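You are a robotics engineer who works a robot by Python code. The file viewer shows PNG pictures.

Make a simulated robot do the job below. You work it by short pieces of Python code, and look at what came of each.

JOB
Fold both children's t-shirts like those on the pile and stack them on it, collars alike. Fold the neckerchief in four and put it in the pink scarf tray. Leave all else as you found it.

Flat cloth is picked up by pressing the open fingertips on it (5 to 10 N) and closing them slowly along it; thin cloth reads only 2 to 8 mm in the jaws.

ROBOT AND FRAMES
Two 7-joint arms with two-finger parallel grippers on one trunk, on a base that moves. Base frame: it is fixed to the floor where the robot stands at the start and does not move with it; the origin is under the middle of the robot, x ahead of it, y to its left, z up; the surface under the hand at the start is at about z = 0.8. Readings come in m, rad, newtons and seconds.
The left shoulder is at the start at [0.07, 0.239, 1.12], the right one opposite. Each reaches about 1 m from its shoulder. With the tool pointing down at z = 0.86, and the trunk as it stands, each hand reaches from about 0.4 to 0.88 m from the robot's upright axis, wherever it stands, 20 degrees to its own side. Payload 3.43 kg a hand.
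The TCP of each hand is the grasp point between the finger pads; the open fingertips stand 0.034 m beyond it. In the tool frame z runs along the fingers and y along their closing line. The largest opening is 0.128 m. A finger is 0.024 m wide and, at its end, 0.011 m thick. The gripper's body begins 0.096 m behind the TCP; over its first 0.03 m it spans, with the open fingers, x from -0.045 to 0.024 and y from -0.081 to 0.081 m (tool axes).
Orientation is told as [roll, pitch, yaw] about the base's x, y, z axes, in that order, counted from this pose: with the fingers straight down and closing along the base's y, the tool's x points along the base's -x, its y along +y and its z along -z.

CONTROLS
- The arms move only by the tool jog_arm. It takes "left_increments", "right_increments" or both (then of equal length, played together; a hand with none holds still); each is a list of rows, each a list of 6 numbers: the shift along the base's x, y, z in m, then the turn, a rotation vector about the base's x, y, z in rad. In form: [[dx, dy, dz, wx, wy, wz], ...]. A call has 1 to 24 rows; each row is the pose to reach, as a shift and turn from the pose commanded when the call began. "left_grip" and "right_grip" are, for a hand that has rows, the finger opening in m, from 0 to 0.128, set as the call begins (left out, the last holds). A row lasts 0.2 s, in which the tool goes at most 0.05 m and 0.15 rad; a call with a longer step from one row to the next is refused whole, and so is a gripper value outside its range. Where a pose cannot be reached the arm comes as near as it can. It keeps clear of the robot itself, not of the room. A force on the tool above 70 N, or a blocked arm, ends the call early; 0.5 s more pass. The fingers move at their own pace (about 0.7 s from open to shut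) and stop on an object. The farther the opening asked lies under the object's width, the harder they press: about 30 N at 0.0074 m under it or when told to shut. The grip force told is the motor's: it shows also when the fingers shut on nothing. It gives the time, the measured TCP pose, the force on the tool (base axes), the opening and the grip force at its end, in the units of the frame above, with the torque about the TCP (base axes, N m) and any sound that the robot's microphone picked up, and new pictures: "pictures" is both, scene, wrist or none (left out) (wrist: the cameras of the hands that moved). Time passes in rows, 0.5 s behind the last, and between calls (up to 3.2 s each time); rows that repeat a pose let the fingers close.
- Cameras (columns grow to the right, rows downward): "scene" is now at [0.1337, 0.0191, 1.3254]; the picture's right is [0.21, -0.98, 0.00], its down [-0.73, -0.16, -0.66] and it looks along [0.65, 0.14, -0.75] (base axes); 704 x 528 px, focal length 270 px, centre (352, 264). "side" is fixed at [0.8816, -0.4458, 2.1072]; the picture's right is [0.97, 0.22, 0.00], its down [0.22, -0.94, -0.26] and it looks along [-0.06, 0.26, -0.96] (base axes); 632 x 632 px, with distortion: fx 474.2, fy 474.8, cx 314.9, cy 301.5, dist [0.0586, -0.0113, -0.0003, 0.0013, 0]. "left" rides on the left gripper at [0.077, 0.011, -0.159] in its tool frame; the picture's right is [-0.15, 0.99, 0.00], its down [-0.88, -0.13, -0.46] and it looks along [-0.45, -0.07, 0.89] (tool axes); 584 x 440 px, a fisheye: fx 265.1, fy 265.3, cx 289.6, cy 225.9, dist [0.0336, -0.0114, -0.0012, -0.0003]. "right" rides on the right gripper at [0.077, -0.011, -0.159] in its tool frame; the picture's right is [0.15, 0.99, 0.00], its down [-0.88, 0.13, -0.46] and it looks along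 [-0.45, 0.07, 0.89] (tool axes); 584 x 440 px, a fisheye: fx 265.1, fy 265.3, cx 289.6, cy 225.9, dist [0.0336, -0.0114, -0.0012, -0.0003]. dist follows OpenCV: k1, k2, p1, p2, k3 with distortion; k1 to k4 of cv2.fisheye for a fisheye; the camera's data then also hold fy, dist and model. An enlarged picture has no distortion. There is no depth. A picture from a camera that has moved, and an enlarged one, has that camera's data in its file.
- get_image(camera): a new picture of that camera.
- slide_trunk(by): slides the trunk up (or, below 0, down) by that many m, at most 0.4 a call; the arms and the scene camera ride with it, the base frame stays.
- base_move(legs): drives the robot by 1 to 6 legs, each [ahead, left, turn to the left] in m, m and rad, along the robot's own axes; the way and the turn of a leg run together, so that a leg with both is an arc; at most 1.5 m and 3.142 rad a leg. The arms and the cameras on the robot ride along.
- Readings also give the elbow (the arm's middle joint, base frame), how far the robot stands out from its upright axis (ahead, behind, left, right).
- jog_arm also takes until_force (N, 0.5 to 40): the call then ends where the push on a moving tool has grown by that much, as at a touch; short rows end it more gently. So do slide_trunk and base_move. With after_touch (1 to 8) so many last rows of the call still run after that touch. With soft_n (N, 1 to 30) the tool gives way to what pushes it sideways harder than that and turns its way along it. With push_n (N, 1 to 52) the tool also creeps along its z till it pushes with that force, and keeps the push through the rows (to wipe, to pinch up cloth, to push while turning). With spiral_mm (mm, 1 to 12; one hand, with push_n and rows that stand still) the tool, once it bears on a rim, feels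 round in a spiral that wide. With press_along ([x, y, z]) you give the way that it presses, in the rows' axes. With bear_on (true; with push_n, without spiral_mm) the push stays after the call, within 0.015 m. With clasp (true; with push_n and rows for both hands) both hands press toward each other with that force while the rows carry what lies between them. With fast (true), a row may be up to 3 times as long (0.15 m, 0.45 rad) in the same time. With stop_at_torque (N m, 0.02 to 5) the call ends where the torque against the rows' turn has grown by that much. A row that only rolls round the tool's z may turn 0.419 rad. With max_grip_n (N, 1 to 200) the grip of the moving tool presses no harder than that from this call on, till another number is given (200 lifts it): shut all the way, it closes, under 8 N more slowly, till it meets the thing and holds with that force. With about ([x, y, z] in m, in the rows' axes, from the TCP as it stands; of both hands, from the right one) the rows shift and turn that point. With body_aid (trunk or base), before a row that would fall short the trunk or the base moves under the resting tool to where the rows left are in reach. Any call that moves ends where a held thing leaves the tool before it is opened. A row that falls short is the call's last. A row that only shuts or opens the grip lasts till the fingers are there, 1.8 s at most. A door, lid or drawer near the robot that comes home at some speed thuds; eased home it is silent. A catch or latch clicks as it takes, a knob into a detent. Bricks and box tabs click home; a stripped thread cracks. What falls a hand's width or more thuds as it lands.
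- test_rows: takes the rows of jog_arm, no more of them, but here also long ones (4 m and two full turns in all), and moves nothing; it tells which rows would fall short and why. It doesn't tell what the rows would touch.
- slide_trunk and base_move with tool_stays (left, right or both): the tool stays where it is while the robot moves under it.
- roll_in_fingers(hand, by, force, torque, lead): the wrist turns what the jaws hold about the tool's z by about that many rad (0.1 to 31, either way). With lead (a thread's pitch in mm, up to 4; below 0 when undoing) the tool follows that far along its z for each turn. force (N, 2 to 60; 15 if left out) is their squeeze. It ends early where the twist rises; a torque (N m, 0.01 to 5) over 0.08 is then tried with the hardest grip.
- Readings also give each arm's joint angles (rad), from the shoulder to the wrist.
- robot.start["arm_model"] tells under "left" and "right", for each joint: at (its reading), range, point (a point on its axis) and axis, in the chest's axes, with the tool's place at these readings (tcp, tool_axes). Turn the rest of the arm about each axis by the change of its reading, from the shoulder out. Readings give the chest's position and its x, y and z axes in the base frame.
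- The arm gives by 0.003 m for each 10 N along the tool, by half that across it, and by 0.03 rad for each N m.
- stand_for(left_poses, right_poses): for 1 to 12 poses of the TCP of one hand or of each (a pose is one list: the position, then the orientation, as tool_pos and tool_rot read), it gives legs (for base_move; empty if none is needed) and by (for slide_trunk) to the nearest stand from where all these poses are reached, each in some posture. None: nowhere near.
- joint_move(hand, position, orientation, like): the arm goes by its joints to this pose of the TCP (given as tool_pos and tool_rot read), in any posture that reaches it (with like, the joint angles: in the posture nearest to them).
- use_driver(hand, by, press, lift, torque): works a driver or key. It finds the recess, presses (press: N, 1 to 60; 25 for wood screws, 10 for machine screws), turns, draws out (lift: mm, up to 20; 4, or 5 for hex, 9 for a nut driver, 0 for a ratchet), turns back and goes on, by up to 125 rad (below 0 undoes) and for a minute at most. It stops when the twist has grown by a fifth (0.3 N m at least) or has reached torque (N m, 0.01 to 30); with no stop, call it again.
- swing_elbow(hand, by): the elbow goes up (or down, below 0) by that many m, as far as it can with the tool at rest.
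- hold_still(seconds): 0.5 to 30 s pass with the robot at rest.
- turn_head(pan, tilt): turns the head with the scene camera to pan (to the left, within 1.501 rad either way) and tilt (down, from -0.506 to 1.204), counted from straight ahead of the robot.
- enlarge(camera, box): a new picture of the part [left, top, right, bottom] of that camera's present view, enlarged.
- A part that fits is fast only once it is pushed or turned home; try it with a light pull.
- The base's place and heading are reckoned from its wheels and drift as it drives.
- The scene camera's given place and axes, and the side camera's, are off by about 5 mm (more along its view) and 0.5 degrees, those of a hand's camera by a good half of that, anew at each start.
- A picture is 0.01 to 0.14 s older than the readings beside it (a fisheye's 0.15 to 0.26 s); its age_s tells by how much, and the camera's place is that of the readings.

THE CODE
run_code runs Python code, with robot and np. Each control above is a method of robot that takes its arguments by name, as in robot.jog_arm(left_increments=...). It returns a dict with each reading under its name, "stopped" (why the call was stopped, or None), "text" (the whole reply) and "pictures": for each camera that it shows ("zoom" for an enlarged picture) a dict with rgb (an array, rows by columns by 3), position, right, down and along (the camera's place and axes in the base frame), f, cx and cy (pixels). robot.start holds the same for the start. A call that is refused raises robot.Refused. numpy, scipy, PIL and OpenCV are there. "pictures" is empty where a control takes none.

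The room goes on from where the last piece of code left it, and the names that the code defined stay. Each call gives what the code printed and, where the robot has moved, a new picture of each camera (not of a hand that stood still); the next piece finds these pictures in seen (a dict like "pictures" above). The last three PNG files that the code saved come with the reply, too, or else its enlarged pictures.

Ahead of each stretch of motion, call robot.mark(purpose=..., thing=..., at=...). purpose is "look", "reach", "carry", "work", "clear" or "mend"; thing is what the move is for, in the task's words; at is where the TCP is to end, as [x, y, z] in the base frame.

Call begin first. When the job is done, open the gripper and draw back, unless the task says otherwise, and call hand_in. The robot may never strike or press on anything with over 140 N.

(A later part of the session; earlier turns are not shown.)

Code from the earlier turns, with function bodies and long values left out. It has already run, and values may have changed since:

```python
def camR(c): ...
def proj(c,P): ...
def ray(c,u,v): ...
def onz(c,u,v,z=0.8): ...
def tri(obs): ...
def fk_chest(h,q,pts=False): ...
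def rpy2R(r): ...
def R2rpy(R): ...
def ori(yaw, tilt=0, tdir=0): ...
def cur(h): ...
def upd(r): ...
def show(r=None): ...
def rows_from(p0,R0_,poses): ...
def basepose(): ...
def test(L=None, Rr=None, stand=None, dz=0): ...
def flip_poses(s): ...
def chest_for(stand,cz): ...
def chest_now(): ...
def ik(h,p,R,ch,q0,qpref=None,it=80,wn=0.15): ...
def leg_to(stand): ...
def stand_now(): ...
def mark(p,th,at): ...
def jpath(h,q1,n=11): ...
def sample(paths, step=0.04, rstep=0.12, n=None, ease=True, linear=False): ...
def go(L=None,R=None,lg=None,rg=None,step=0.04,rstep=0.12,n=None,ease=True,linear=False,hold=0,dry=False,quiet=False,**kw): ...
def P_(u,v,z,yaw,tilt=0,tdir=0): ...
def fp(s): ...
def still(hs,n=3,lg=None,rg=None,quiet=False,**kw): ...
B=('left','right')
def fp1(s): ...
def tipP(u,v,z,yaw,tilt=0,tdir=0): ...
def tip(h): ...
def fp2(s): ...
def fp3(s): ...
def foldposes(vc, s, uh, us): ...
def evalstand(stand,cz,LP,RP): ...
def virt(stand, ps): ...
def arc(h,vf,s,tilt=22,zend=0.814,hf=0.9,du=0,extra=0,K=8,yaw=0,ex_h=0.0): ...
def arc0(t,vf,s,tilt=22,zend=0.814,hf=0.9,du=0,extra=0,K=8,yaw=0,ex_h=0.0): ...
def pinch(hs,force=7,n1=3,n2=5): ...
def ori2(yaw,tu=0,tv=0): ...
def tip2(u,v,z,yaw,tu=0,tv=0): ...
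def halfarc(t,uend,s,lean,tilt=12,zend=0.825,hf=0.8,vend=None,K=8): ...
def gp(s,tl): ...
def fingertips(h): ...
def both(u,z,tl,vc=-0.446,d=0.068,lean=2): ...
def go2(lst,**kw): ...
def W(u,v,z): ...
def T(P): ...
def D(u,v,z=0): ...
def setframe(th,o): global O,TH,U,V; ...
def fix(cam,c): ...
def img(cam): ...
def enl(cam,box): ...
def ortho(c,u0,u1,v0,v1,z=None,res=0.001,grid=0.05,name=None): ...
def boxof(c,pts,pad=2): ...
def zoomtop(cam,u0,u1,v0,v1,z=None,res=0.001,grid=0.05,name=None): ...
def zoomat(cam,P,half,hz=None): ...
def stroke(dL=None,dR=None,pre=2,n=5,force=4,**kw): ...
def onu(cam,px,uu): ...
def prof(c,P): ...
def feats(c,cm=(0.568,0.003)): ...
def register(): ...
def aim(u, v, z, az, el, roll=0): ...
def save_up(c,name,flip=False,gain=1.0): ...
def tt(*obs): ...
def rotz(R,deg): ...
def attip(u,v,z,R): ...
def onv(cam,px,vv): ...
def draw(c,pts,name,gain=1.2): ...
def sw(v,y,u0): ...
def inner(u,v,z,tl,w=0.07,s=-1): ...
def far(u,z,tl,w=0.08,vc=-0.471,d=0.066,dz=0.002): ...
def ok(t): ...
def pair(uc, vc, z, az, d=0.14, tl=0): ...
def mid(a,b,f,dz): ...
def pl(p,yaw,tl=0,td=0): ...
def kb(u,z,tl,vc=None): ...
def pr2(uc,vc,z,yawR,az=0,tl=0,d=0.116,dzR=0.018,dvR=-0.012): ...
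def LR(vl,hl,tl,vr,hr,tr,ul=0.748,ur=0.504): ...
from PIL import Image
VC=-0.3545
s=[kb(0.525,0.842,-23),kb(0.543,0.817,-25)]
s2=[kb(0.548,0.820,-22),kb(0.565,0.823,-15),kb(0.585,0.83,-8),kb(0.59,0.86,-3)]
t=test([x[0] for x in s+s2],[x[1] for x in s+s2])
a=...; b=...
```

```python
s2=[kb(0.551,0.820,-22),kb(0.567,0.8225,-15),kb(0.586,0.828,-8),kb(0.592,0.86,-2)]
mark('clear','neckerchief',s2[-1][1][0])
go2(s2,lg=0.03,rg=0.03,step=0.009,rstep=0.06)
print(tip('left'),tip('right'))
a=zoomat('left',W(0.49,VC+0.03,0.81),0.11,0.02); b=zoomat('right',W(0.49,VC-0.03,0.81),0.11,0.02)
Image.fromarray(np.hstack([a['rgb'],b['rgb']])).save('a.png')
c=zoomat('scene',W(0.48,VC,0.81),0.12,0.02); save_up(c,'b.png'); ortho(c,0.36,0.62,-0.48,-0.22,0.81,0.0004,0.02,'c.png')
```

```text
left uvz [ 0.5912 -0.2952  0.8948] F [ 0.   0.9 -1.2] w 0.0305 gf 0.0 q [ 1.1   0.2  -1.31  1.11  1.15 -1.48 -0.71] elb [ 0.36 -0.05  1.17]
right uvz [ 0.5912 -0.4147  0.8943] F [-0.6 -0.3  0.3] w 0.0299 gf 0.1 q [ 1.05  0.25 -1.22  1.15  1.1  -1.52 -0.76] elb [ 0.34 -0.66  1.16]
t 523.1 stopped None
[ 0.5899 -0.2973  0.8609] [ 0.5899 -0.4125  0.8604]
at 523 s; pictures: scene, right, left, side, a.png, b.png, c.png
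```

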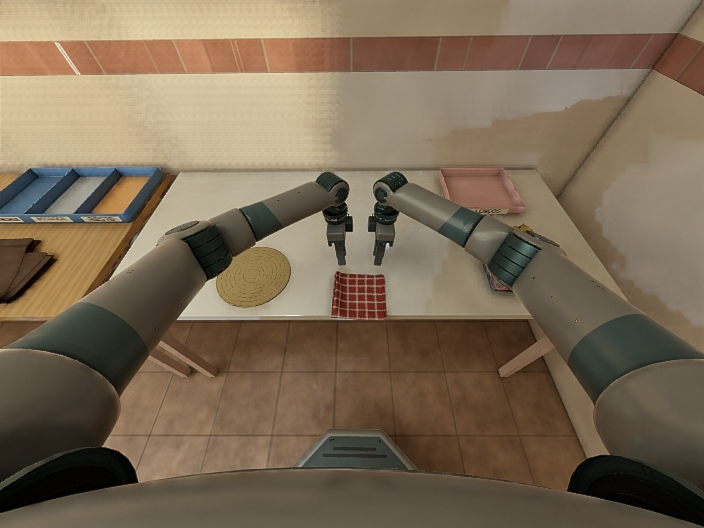

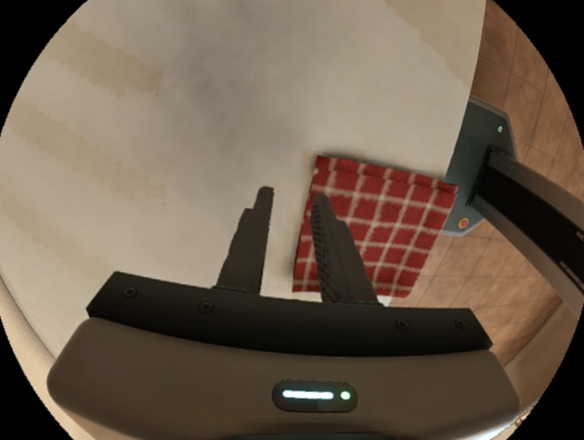

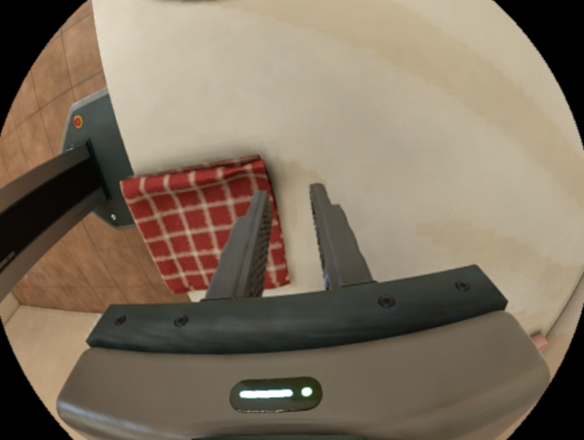

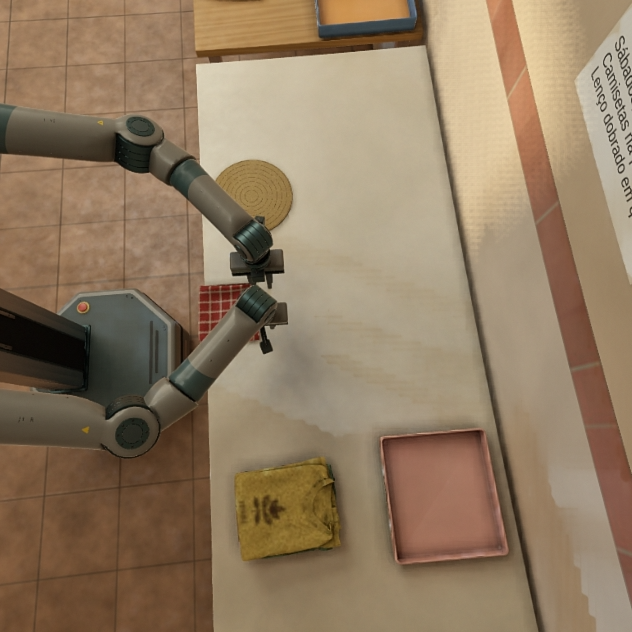

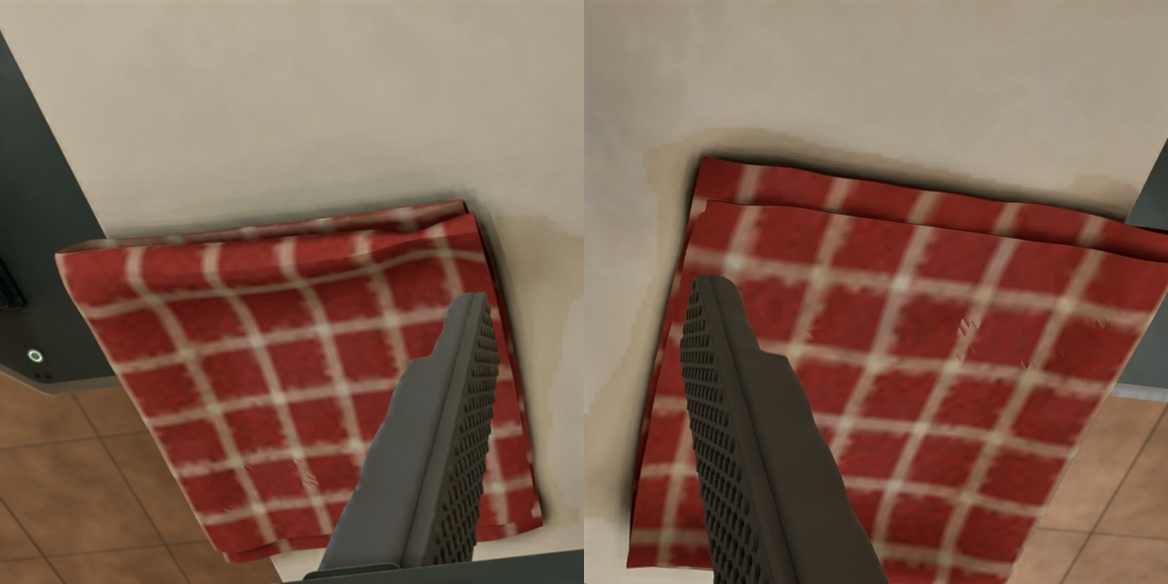

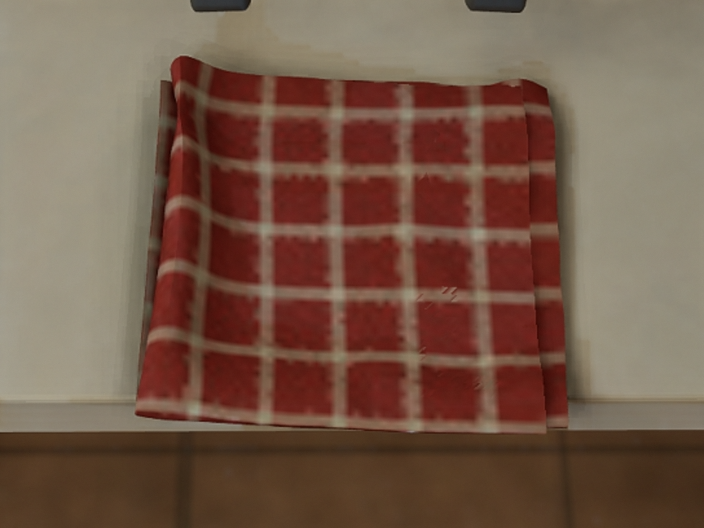

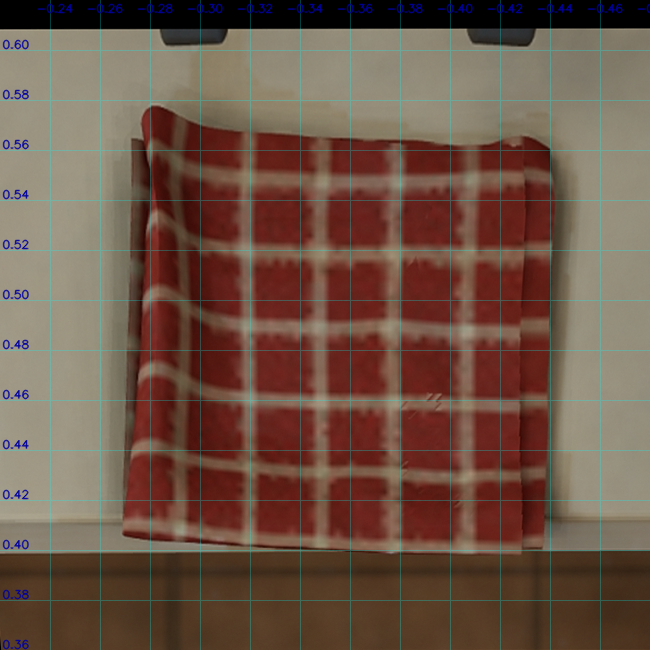

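```python
print(tt((a,57,256),(c,136,411)))
z=zoomtop('side',0.36,0.62,-0.48,-0.22,0.808,0.0004,0.02,name='a.png')
b2=zoomat('right',W(0.42,VC-0.04,0.81),0.07,0.02); ortho(b2,0.36,0.50,-0.48,-0.28,0.806,0.0003,0.01,'b.png')
```

```text
(array([ 0.406 , -0.2691,  0.8129]), array([0.0005, 0.0005]))
at 523 s; pictures: a.png, b.png
```

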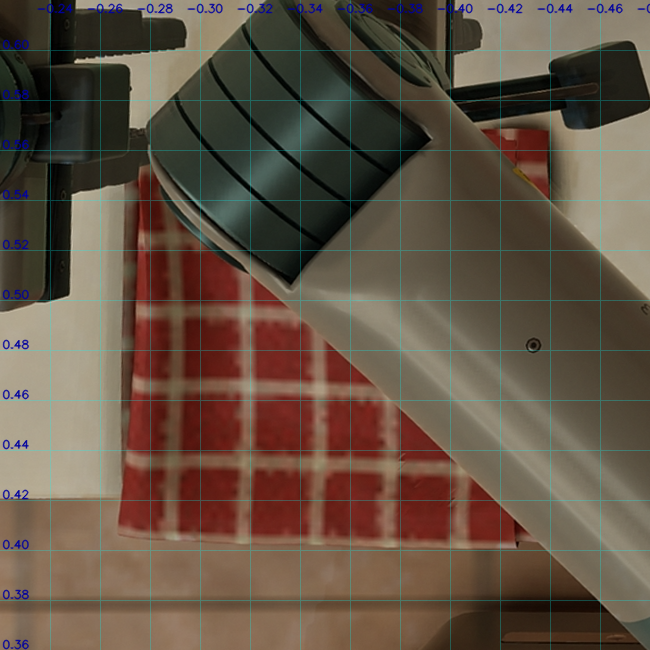

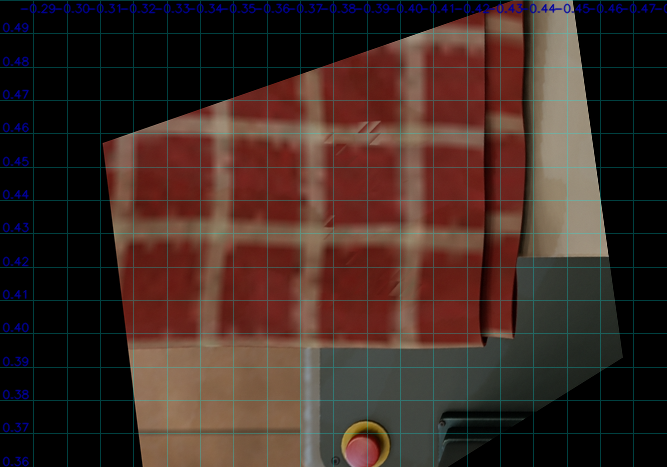

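```python
s=[both(0.53,0.852,0,-0.357,0.054,4),both(0.488,0.83,0,-0.357,0.052,4),both(0.480,0.809,0,-0.357,0.052,4)]
t=test([x[0] for x in s],[x[1] for x in s]); print(t)
if ok(t):
    mark('reach','neckerchief',s[-1][1][0])
    go2(s,lg=0.07,rg=0.07,step=0.025)
    mark('work','neckerchief',both(0.468,0.803,0,-0.357,0.052,4)[1][0])
    still(B,3,push_n=4)
    print(tip('left'),tip('right'))
    stroke((-0.013,0),(-0.011,0),pre=1,n=3,force=4)
    print(tip('left'),tip('right'))
    a=zoomat('left',W(0.48,VC+0.03,0.81),0.11,0.02); b=zoomat('right',W(0.48,VC-0.03,0.81),0.11,0.02)
    Image.fromarray(np.hstack([a['rgb'],b['rgb']])).save('a.png')
    c=zoomat('scene',W(0.48,VC,0.81),0.12,0.02); ortho(c,0.36,0.62,-0.48,-0.22,0.803,0.0004,0.02,'c.png')
```

```text
every row is in reach
left uvz [ 0.4805 -0.3051  0.8434] F [ 0.9  0.  -0.6] w 0.0702 gf 0.2 q [ 0.94  0.33 -1.38  1.51  1.01 -1.44 -0.43] elb [0.31 0.01 1.12]
right uvz [ 0.4776 -0.4098  0.8435] F [-0.2  0.4  0.2] w 0.0702 gf 0.1 q [ 0.87  0.38 -1.26  1.56  0.96 -1.5  -0.5 ] elb [ 0.29 -0.71  1.1 ]
t 524.9 stopped None
left uvz [ 0.4787 -0.3047  0.8382] F [-0.1  0.2 -0.8] w 0.0702 gf 0.2 q [ 0.94  0.32 -1.38  1.5   1.01 -1.43 -0.43] elb [0.31 0.   1.12]
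right uvz [ 0.4787 -0.4087  0.8406] F [-0.2 -0.3 -0.2] w 0.0702 gf 0.1 q [ 0.87  0.38 -1.26  1.55  0.96 -1.49 -0.5 ] elb [ 0.29 -0.71  1.1 ]
t 525.9 stopped None
[ 0.4787 -0.3071  0.8043] [ 0.4787 -0.4062  0.8067]
left uvz [ 0.4681 -0.3044  0.8362] F [1.7 1.1 4.6] w 0.0701 gf 0.0 q [ 0.93  0.34 -1.39  1.54  0.99 -1.44 -0.4 ] elb [0.31 0.01 1.11]
right uvz [ 0.468  -0.4078  0.837 ] F [1.6 0.5 3.9] w 0.0702 gf 0.1 q [ 0.85  0.39 -1.27  1.58  0.94 -1.5  -0.48] elb [ 0.29 -0.71  1.1 ]
t 527.1 stopped None
[ 0.4682 -0.3068  0.8023] [ 0.4681 -0.4053  0.8031]
at 527 s; pictures: scene, right, left, side, a.png, c.png
```

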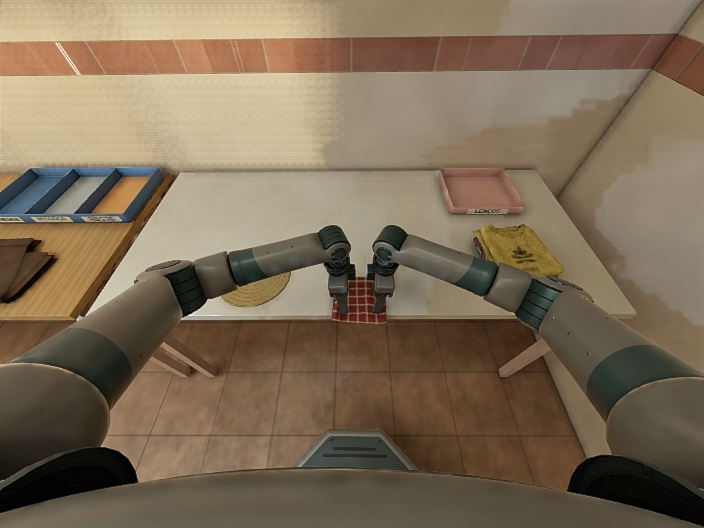

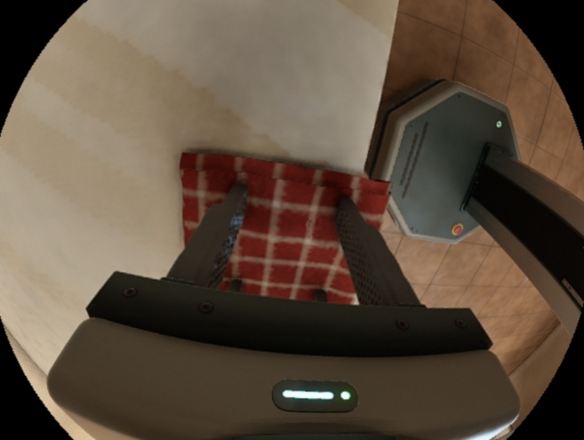

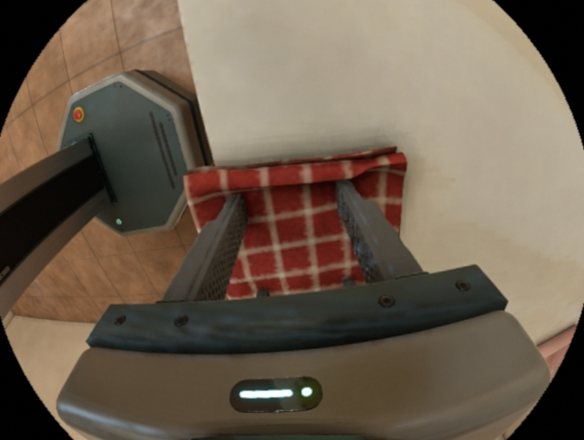

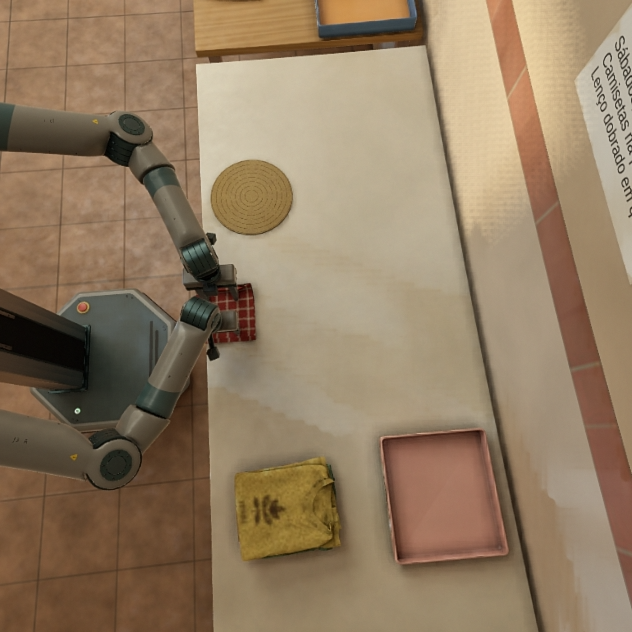

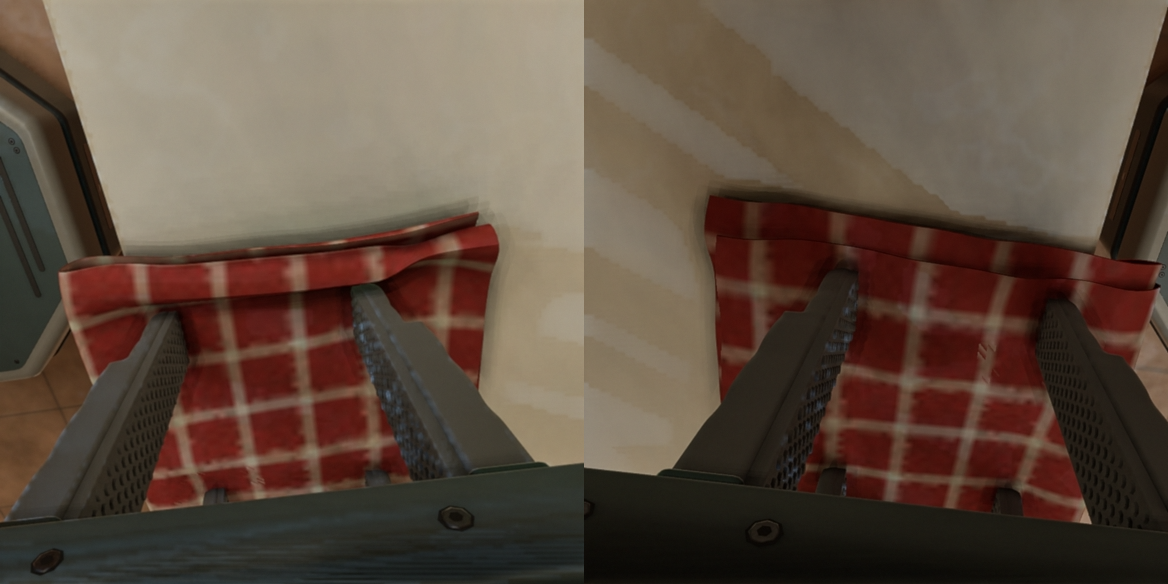

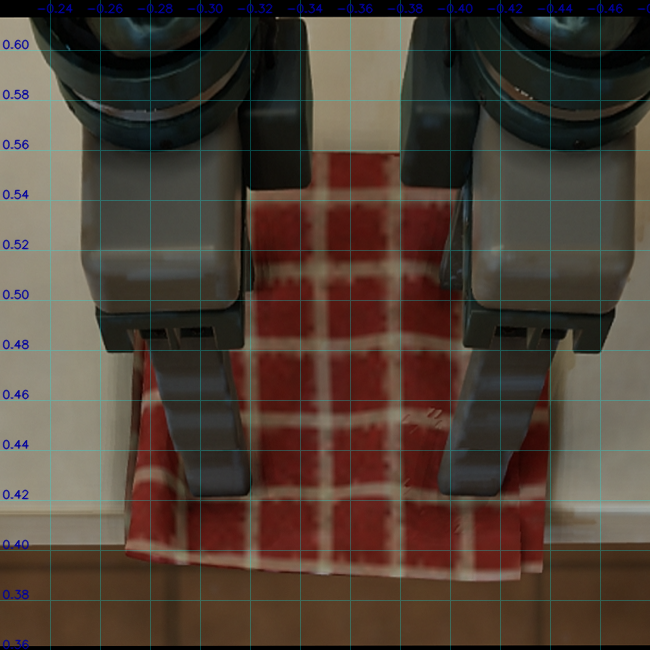

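```python
VC=-0.3535
tl,tr=tip('left'),tip('right')
seq=[(tip2(tl[0],tl[1],0.828,-90,0,-4),tip2(tr[0],tr[1],0.828,90,0,4)),
     kb(0.435,0.865,12),kb(0.38,0.873,30),kb(0.342,0.858,50),kb(0.342,0.812,80),kb(0.37,0.80,91)]
t=test([s[0] for s in seq]+[kb(0.414,0.80,91)[0]],[s[1] for s in seq]+[kb(0.414,0.80,91)[1]]); print(t)
if ok(t):
    mark('reach','neckerchief',kb(0.37,0.80,91)[1][0])
    go2(seq,lg=0.056,rg=0.056)
    print(tip('left'),tip('right'))
    a=zoomat('left',W(0.41,VC+0.056,0.80),0.05,0.04); b=zoomat('right',W(0.41,VC-0.056,0.80),0.05,0.04)
    Image.fromarray(np.hstack([a['rgb'],b['rgb']])).save('a.png')
    zoomtop('side',0.33,0.62,-0.50,-0.21,0.805,0.0004,0.02,name='b.png')
    c=zoomat('scene',W(0.42,VC,0.80),0.12,0.03); ortho(c,0.32,0.52,-0.48,-0.22,0.80,0.0003,0.02,'c.png')
```

```text
every row is in reach
left uvz [ 0.3352 -0.2954  0.7981] F [ 0.  -0.6  0.2] w 0.0562 gf 0.1 q [ 0.46  0.31 -1.96  1.51 -1.16 -1.7   0.49] elb [ 0.15 -0.    0.98]
right uvz [ 0.3356 -0.4116  0.7992] F [-0.1  0.4  0.3] w 0.0561 gf 0.1 q [ 0.42  0.38 -1.88  1.55 -1.23 -1.65  0.49] elb [ 0.13 -0.71  0.98]
t 531.3 stopped None
[ 0.3691 -0.2979  0.7986] [ 0.3695 -0.4092  0.7997]
at 531 s; pictures: scene, right, left, side, a.png, b.png, c.png
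```

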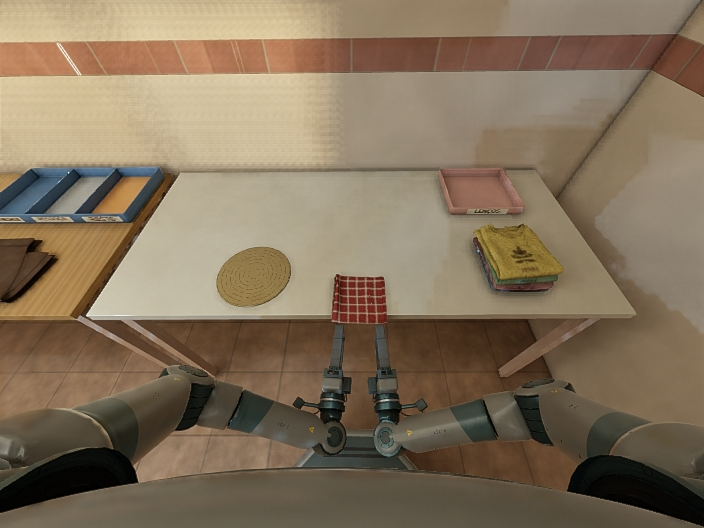

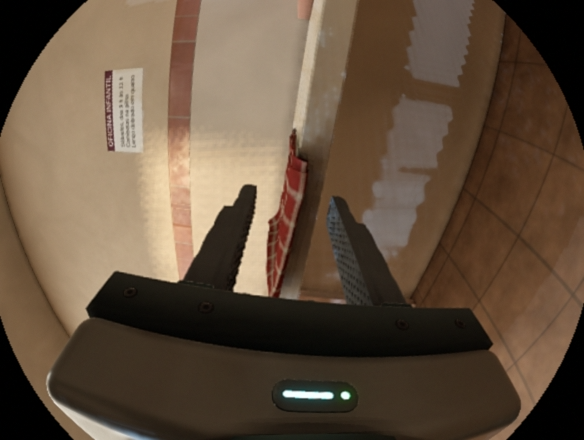

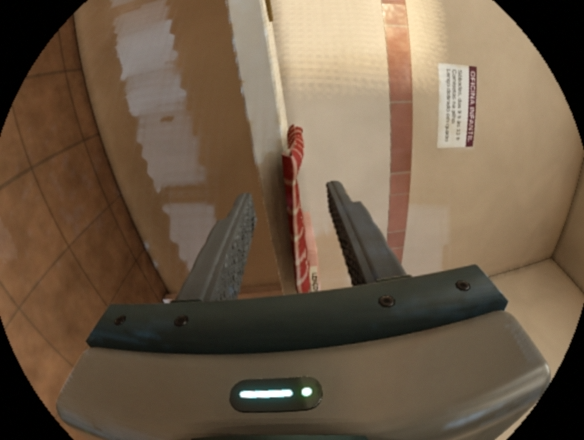

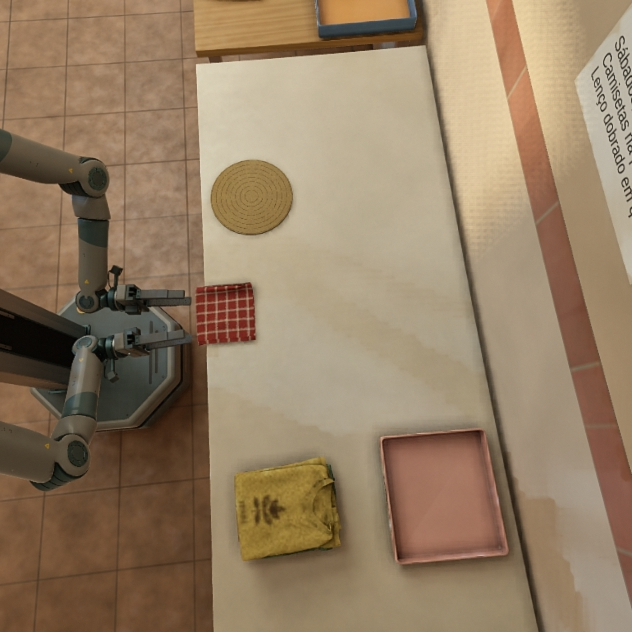

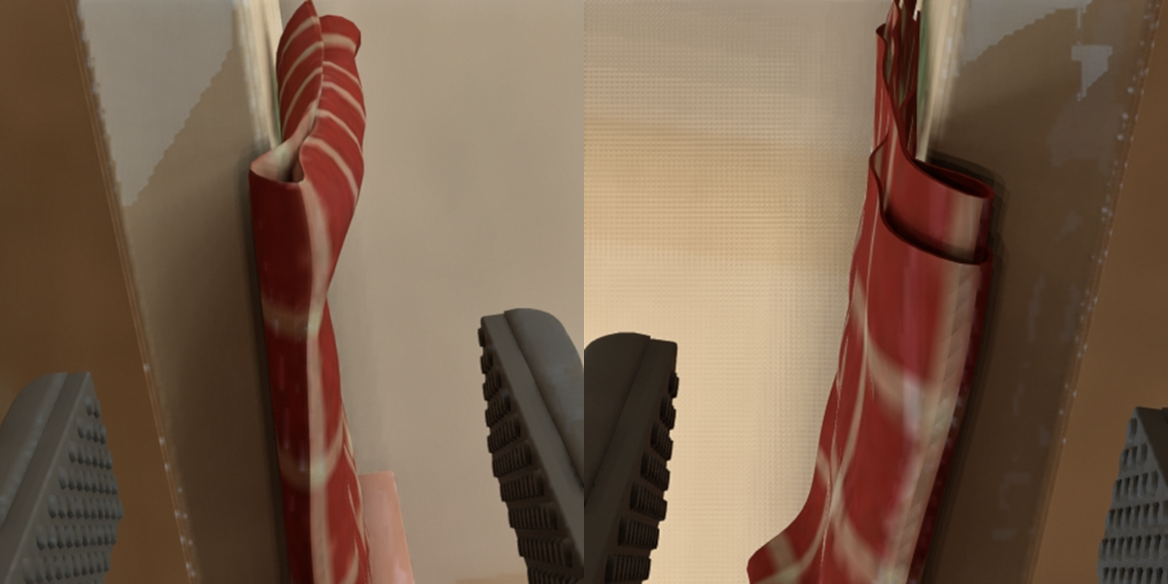

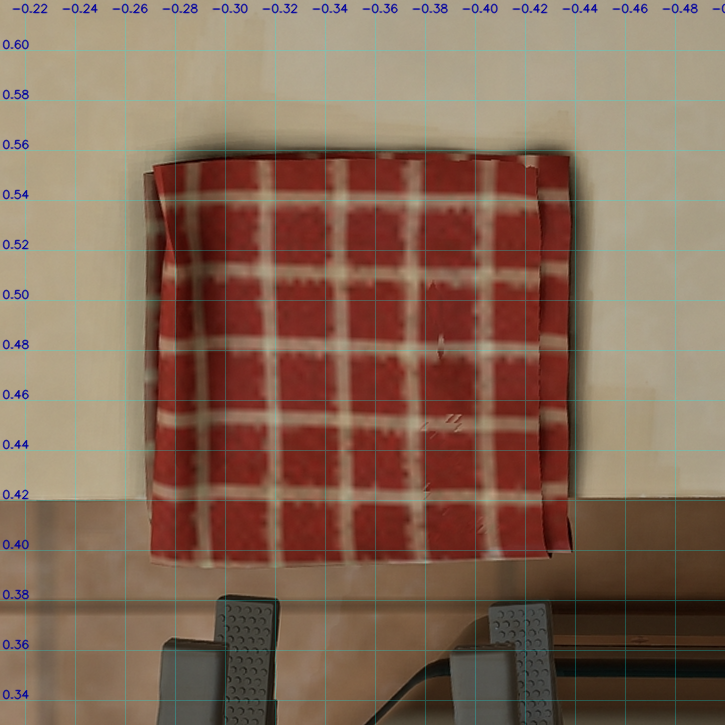

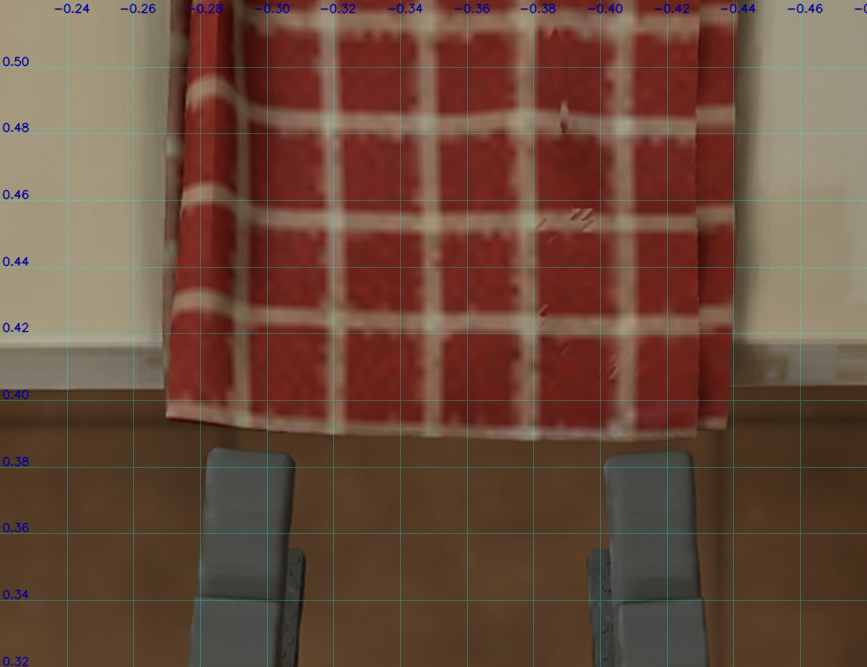

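```python
mark('reach','neckerchief',kb(0.4125,0.804,91)[1][0])
go([kb(0.4138,0.799,91)[0]],[kb(0.4138,0.796,91)[1]],step=0.015)
print(tip('left'),tip('right'))
go([kb(0.4126,0.804,91)[0]],[kb(0.4126,0.805,91)[1]],lg=0.0,rg=0.0,n=1,hold=5,max_grip_n=25)
print(tip('left'),tip('right'))
a=zoomat('left',W(0.41,VC+0.056,0.80),0.05,0.04); b=zoomat('right',W(0.41,VC-0.056,0.80),0.05,0.04)
Image.fromarray(np.hstack([a['rgb'],b['rgb']])).save('a.png')
zoomtop('side',0.33,0.62,-0.50,-0.21,0.805,0.0004,0.02,name='b.png')
zoomtop('side',0.40,1.20,-1.10,-0.62,0.82,0.001,0.05,name='c.png')
```

```text
left uvz [ 0.3795 -0.296   0.7977] F [-0.8 -0.1  0.1] w 0.0562 gf 0.1 q [ 0.5   0.3  -1.92  1.46 -1.13 -1.63  0.52] elb [ 0.16 -0.    0.99]
right uvz [ 0.3796 -0.4144  0.7945] F [-0.5  0.5  0.6] w 0.0561 gf 0.0 q [ 0.47  0.37 -1.86  1.48 -1.18 -1.58  0.53] elb [ 0.15 -0.7   0.99]
t 532.7 stopped None
[ 0.4134 -0.2984  0.7985] [ 0.4135 -0.412   0.795 ]
left uvz [ 0.379  -0.2952  0.8057] F [ 0.  -0.7  0.9] w 0.003 gf 30.1 q [ 0.52  0.31 -1.93  1.49 -1.11 -1.65  0.5 ] elb [ 0.17 -0.    0.99]
right uvz [ 0.3787 -0.4127  0.8052] F [ 0.4  0.8 -0.1] w 0.0038 gf 29.6 q [ 0.48  0.38 -1.86  1.52 -1.18 -1.59  0.5 ] elb [ 0.15 -0.71  0.99]
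t 534.6 stopped None
[ 0.413  -0.2975  0.8064] [ 0.4126 -0.4103  0.8058]
at 535 s; pictures: scene, right, left, side, a.png, b.png, c.png
```

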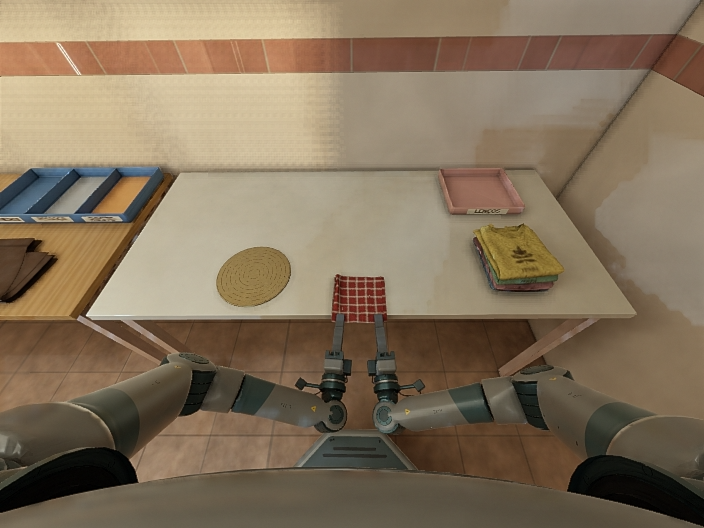

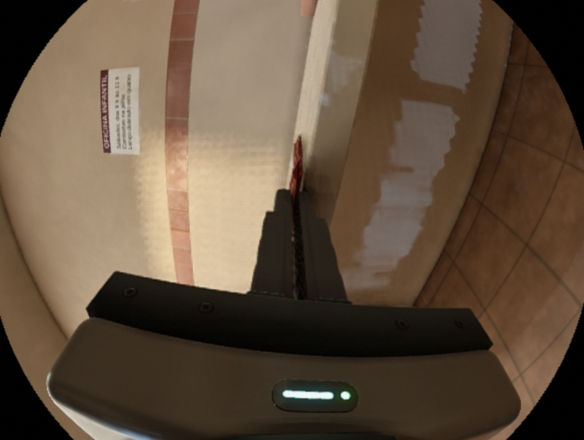

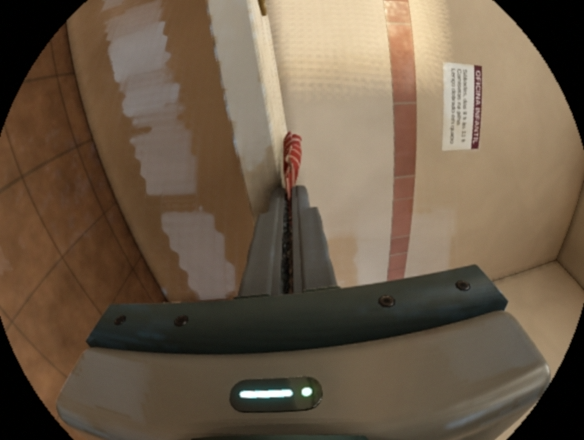

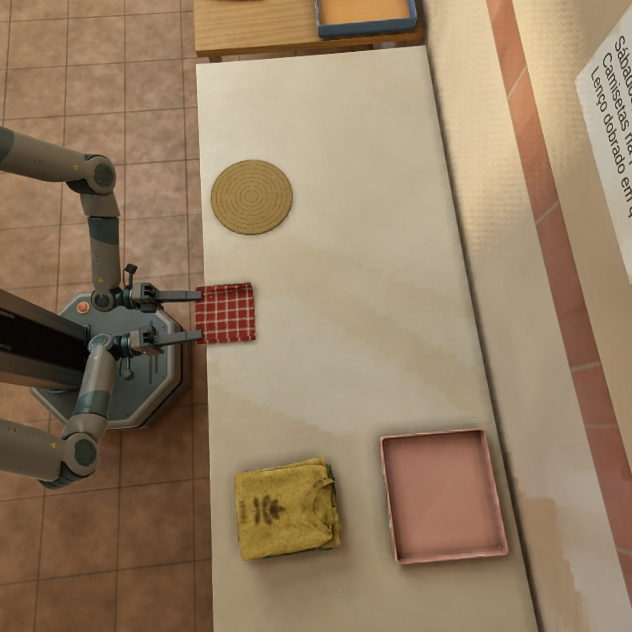

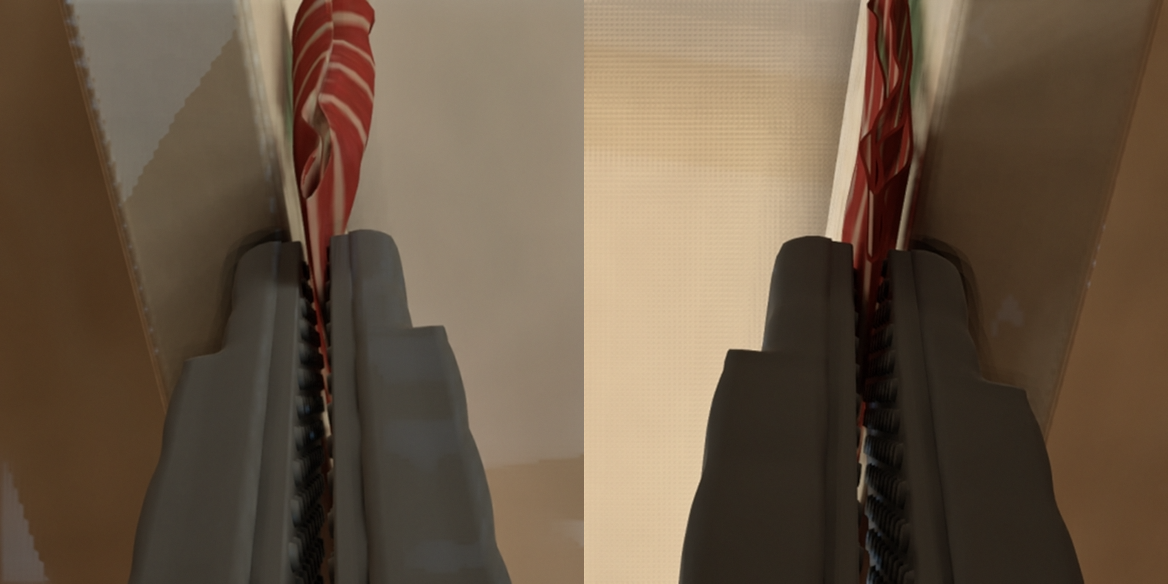

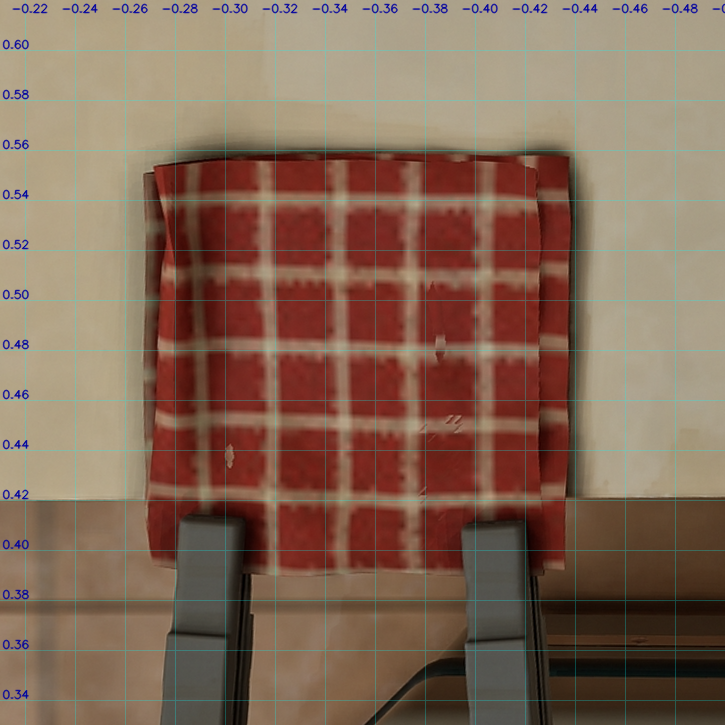

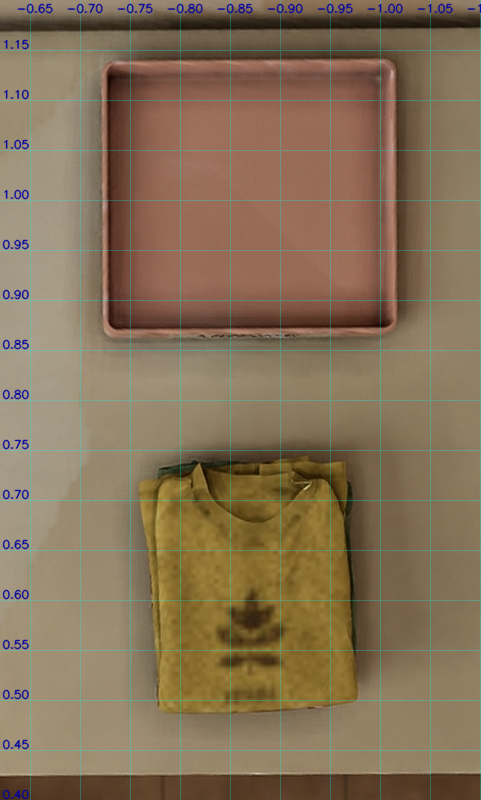

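```python
lift=[kb(0.422,0.828,82),kb(0.455,0.885,62),kb(0.495,0.95,42),kb(0.52,1.02,35),kb(0.53,1.085,35)]
print(test([x[0] for x in lift],[x[1] for x in lift]))
VT=-0.868
lay=[kb(0.95,1.07,38,VT+0.01),kb(1.07,1.02,40,VT),kb(1.075,0.96,42,VT),kb(1.03,0.90,45,VT),kb(0.985,0.85,45,VT),kb(0.955,0.822,45,VT),kb(0.93,0.86,42,VT),kb(0.85,1.0,35,VT)]
for st in ((0.10,-0.80,0),(0.14,-0.80,0),(0.175,-0.80,0)):
    L_=[x[0] for x in lift]+virt(st,[x[0] for x in lay]); R_=[x[1] for x in lift]+virt(st,[x[1] for x in lay])
    print(st,test(L_,R_))
```

```text
every row is in reach
(0.1, -0.8, 0) left hand would fall short: row 7, 8 (row 7: the arm is stretched; short by 0.005 m and 0.0 rad; another posture of the arm reaches the last pose; with body_aid the robot looks for a place from which the rows are in reach)
(0.14, -0.8, 0) every row is in reach
(0.175, -0.8, 0) every row is in reach
at 535 s; pictures: scene, side
```

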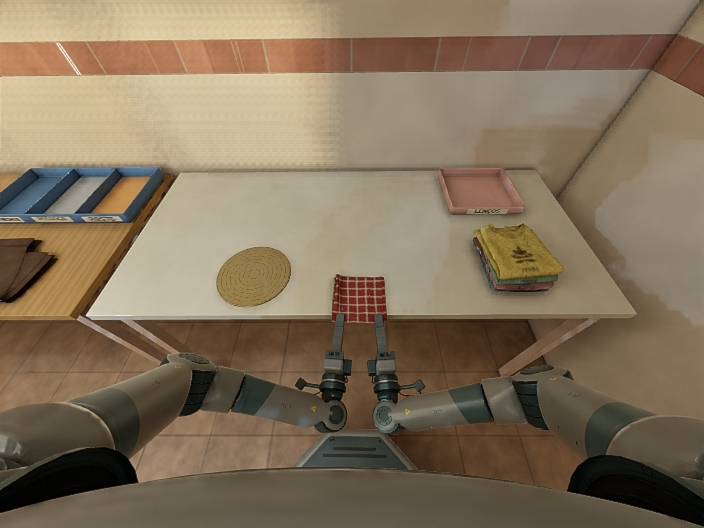

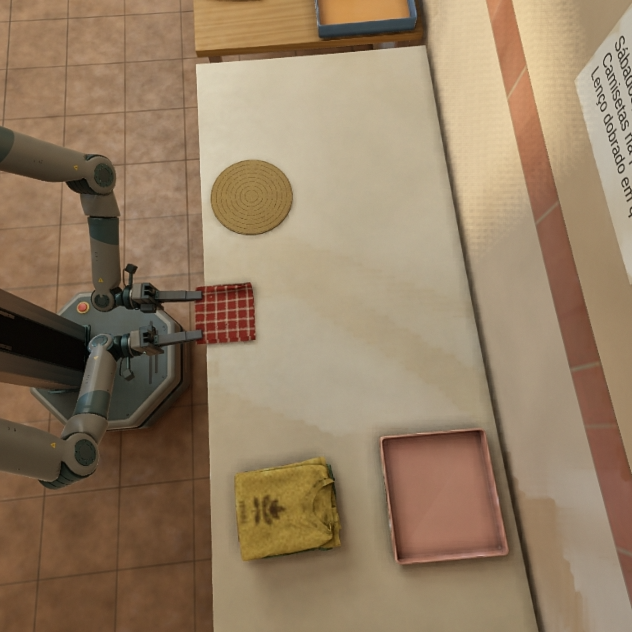

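```python
lift=[kb(0.413,0.83,82),kb(0.432,0.885,62),kb(0.468,0.942,44),kb(0.505,1.01,36),kb(0.53,1.085,35)]
t=test([x[0] for x in lift],[x[1] for x in lift]); print(t)
if ok(t):
    mark('carry','neckerchief',lift[-1][1][0])
    go2(lift,step=0.024,rstep=0.10)
    print(tip('left'),tip('right'))
    a=zoomat('left',W(0.55,VC+0.03,1.0),0.07,0.09); b=zoomat('right',W(0.55,VC-0.03,1.0),0.07,0.09)
    Image.fromarray(np.hstack([a['rgb'],b['rgb']])).save('a.png')
    c=zoomat('scene',W(0.54,VC,1.0),0.11,0.08); save_up(c,'b.png')
    c2=zoomat('side',W(0.54,VC,1.0),0.11,0.08); save_up(c2,'c.png')
```

```text
every row is in reach
left uvz [ 0.5116 -0.2948  1.1121] F [ 0.  -0.5 -0.2] w 0.003 gf 30.0 q [ 1.15  0.41 -1.22  2.12  0.68 -1.79 -0.18] elb [0.35 0.04 1.2 ]
right uvz [ 0.5119 -0.4084  1.1123] F [ 0.3 -0.3 -0.1] w 0.0037 gf 29.9 q [ 1.13  0.47 -1.2   2.15  0.69 -1.78 -0.2 ] elb [ 0.33 -0.74  1.2 ]
t 539.0 stopped None
[ 0.5311 -0.2971  1.0844] [ 0.5314 -0.4061  1.0846]
at 540 s; pictures: scene, right, left, side, a.png, b.png, c.png
```

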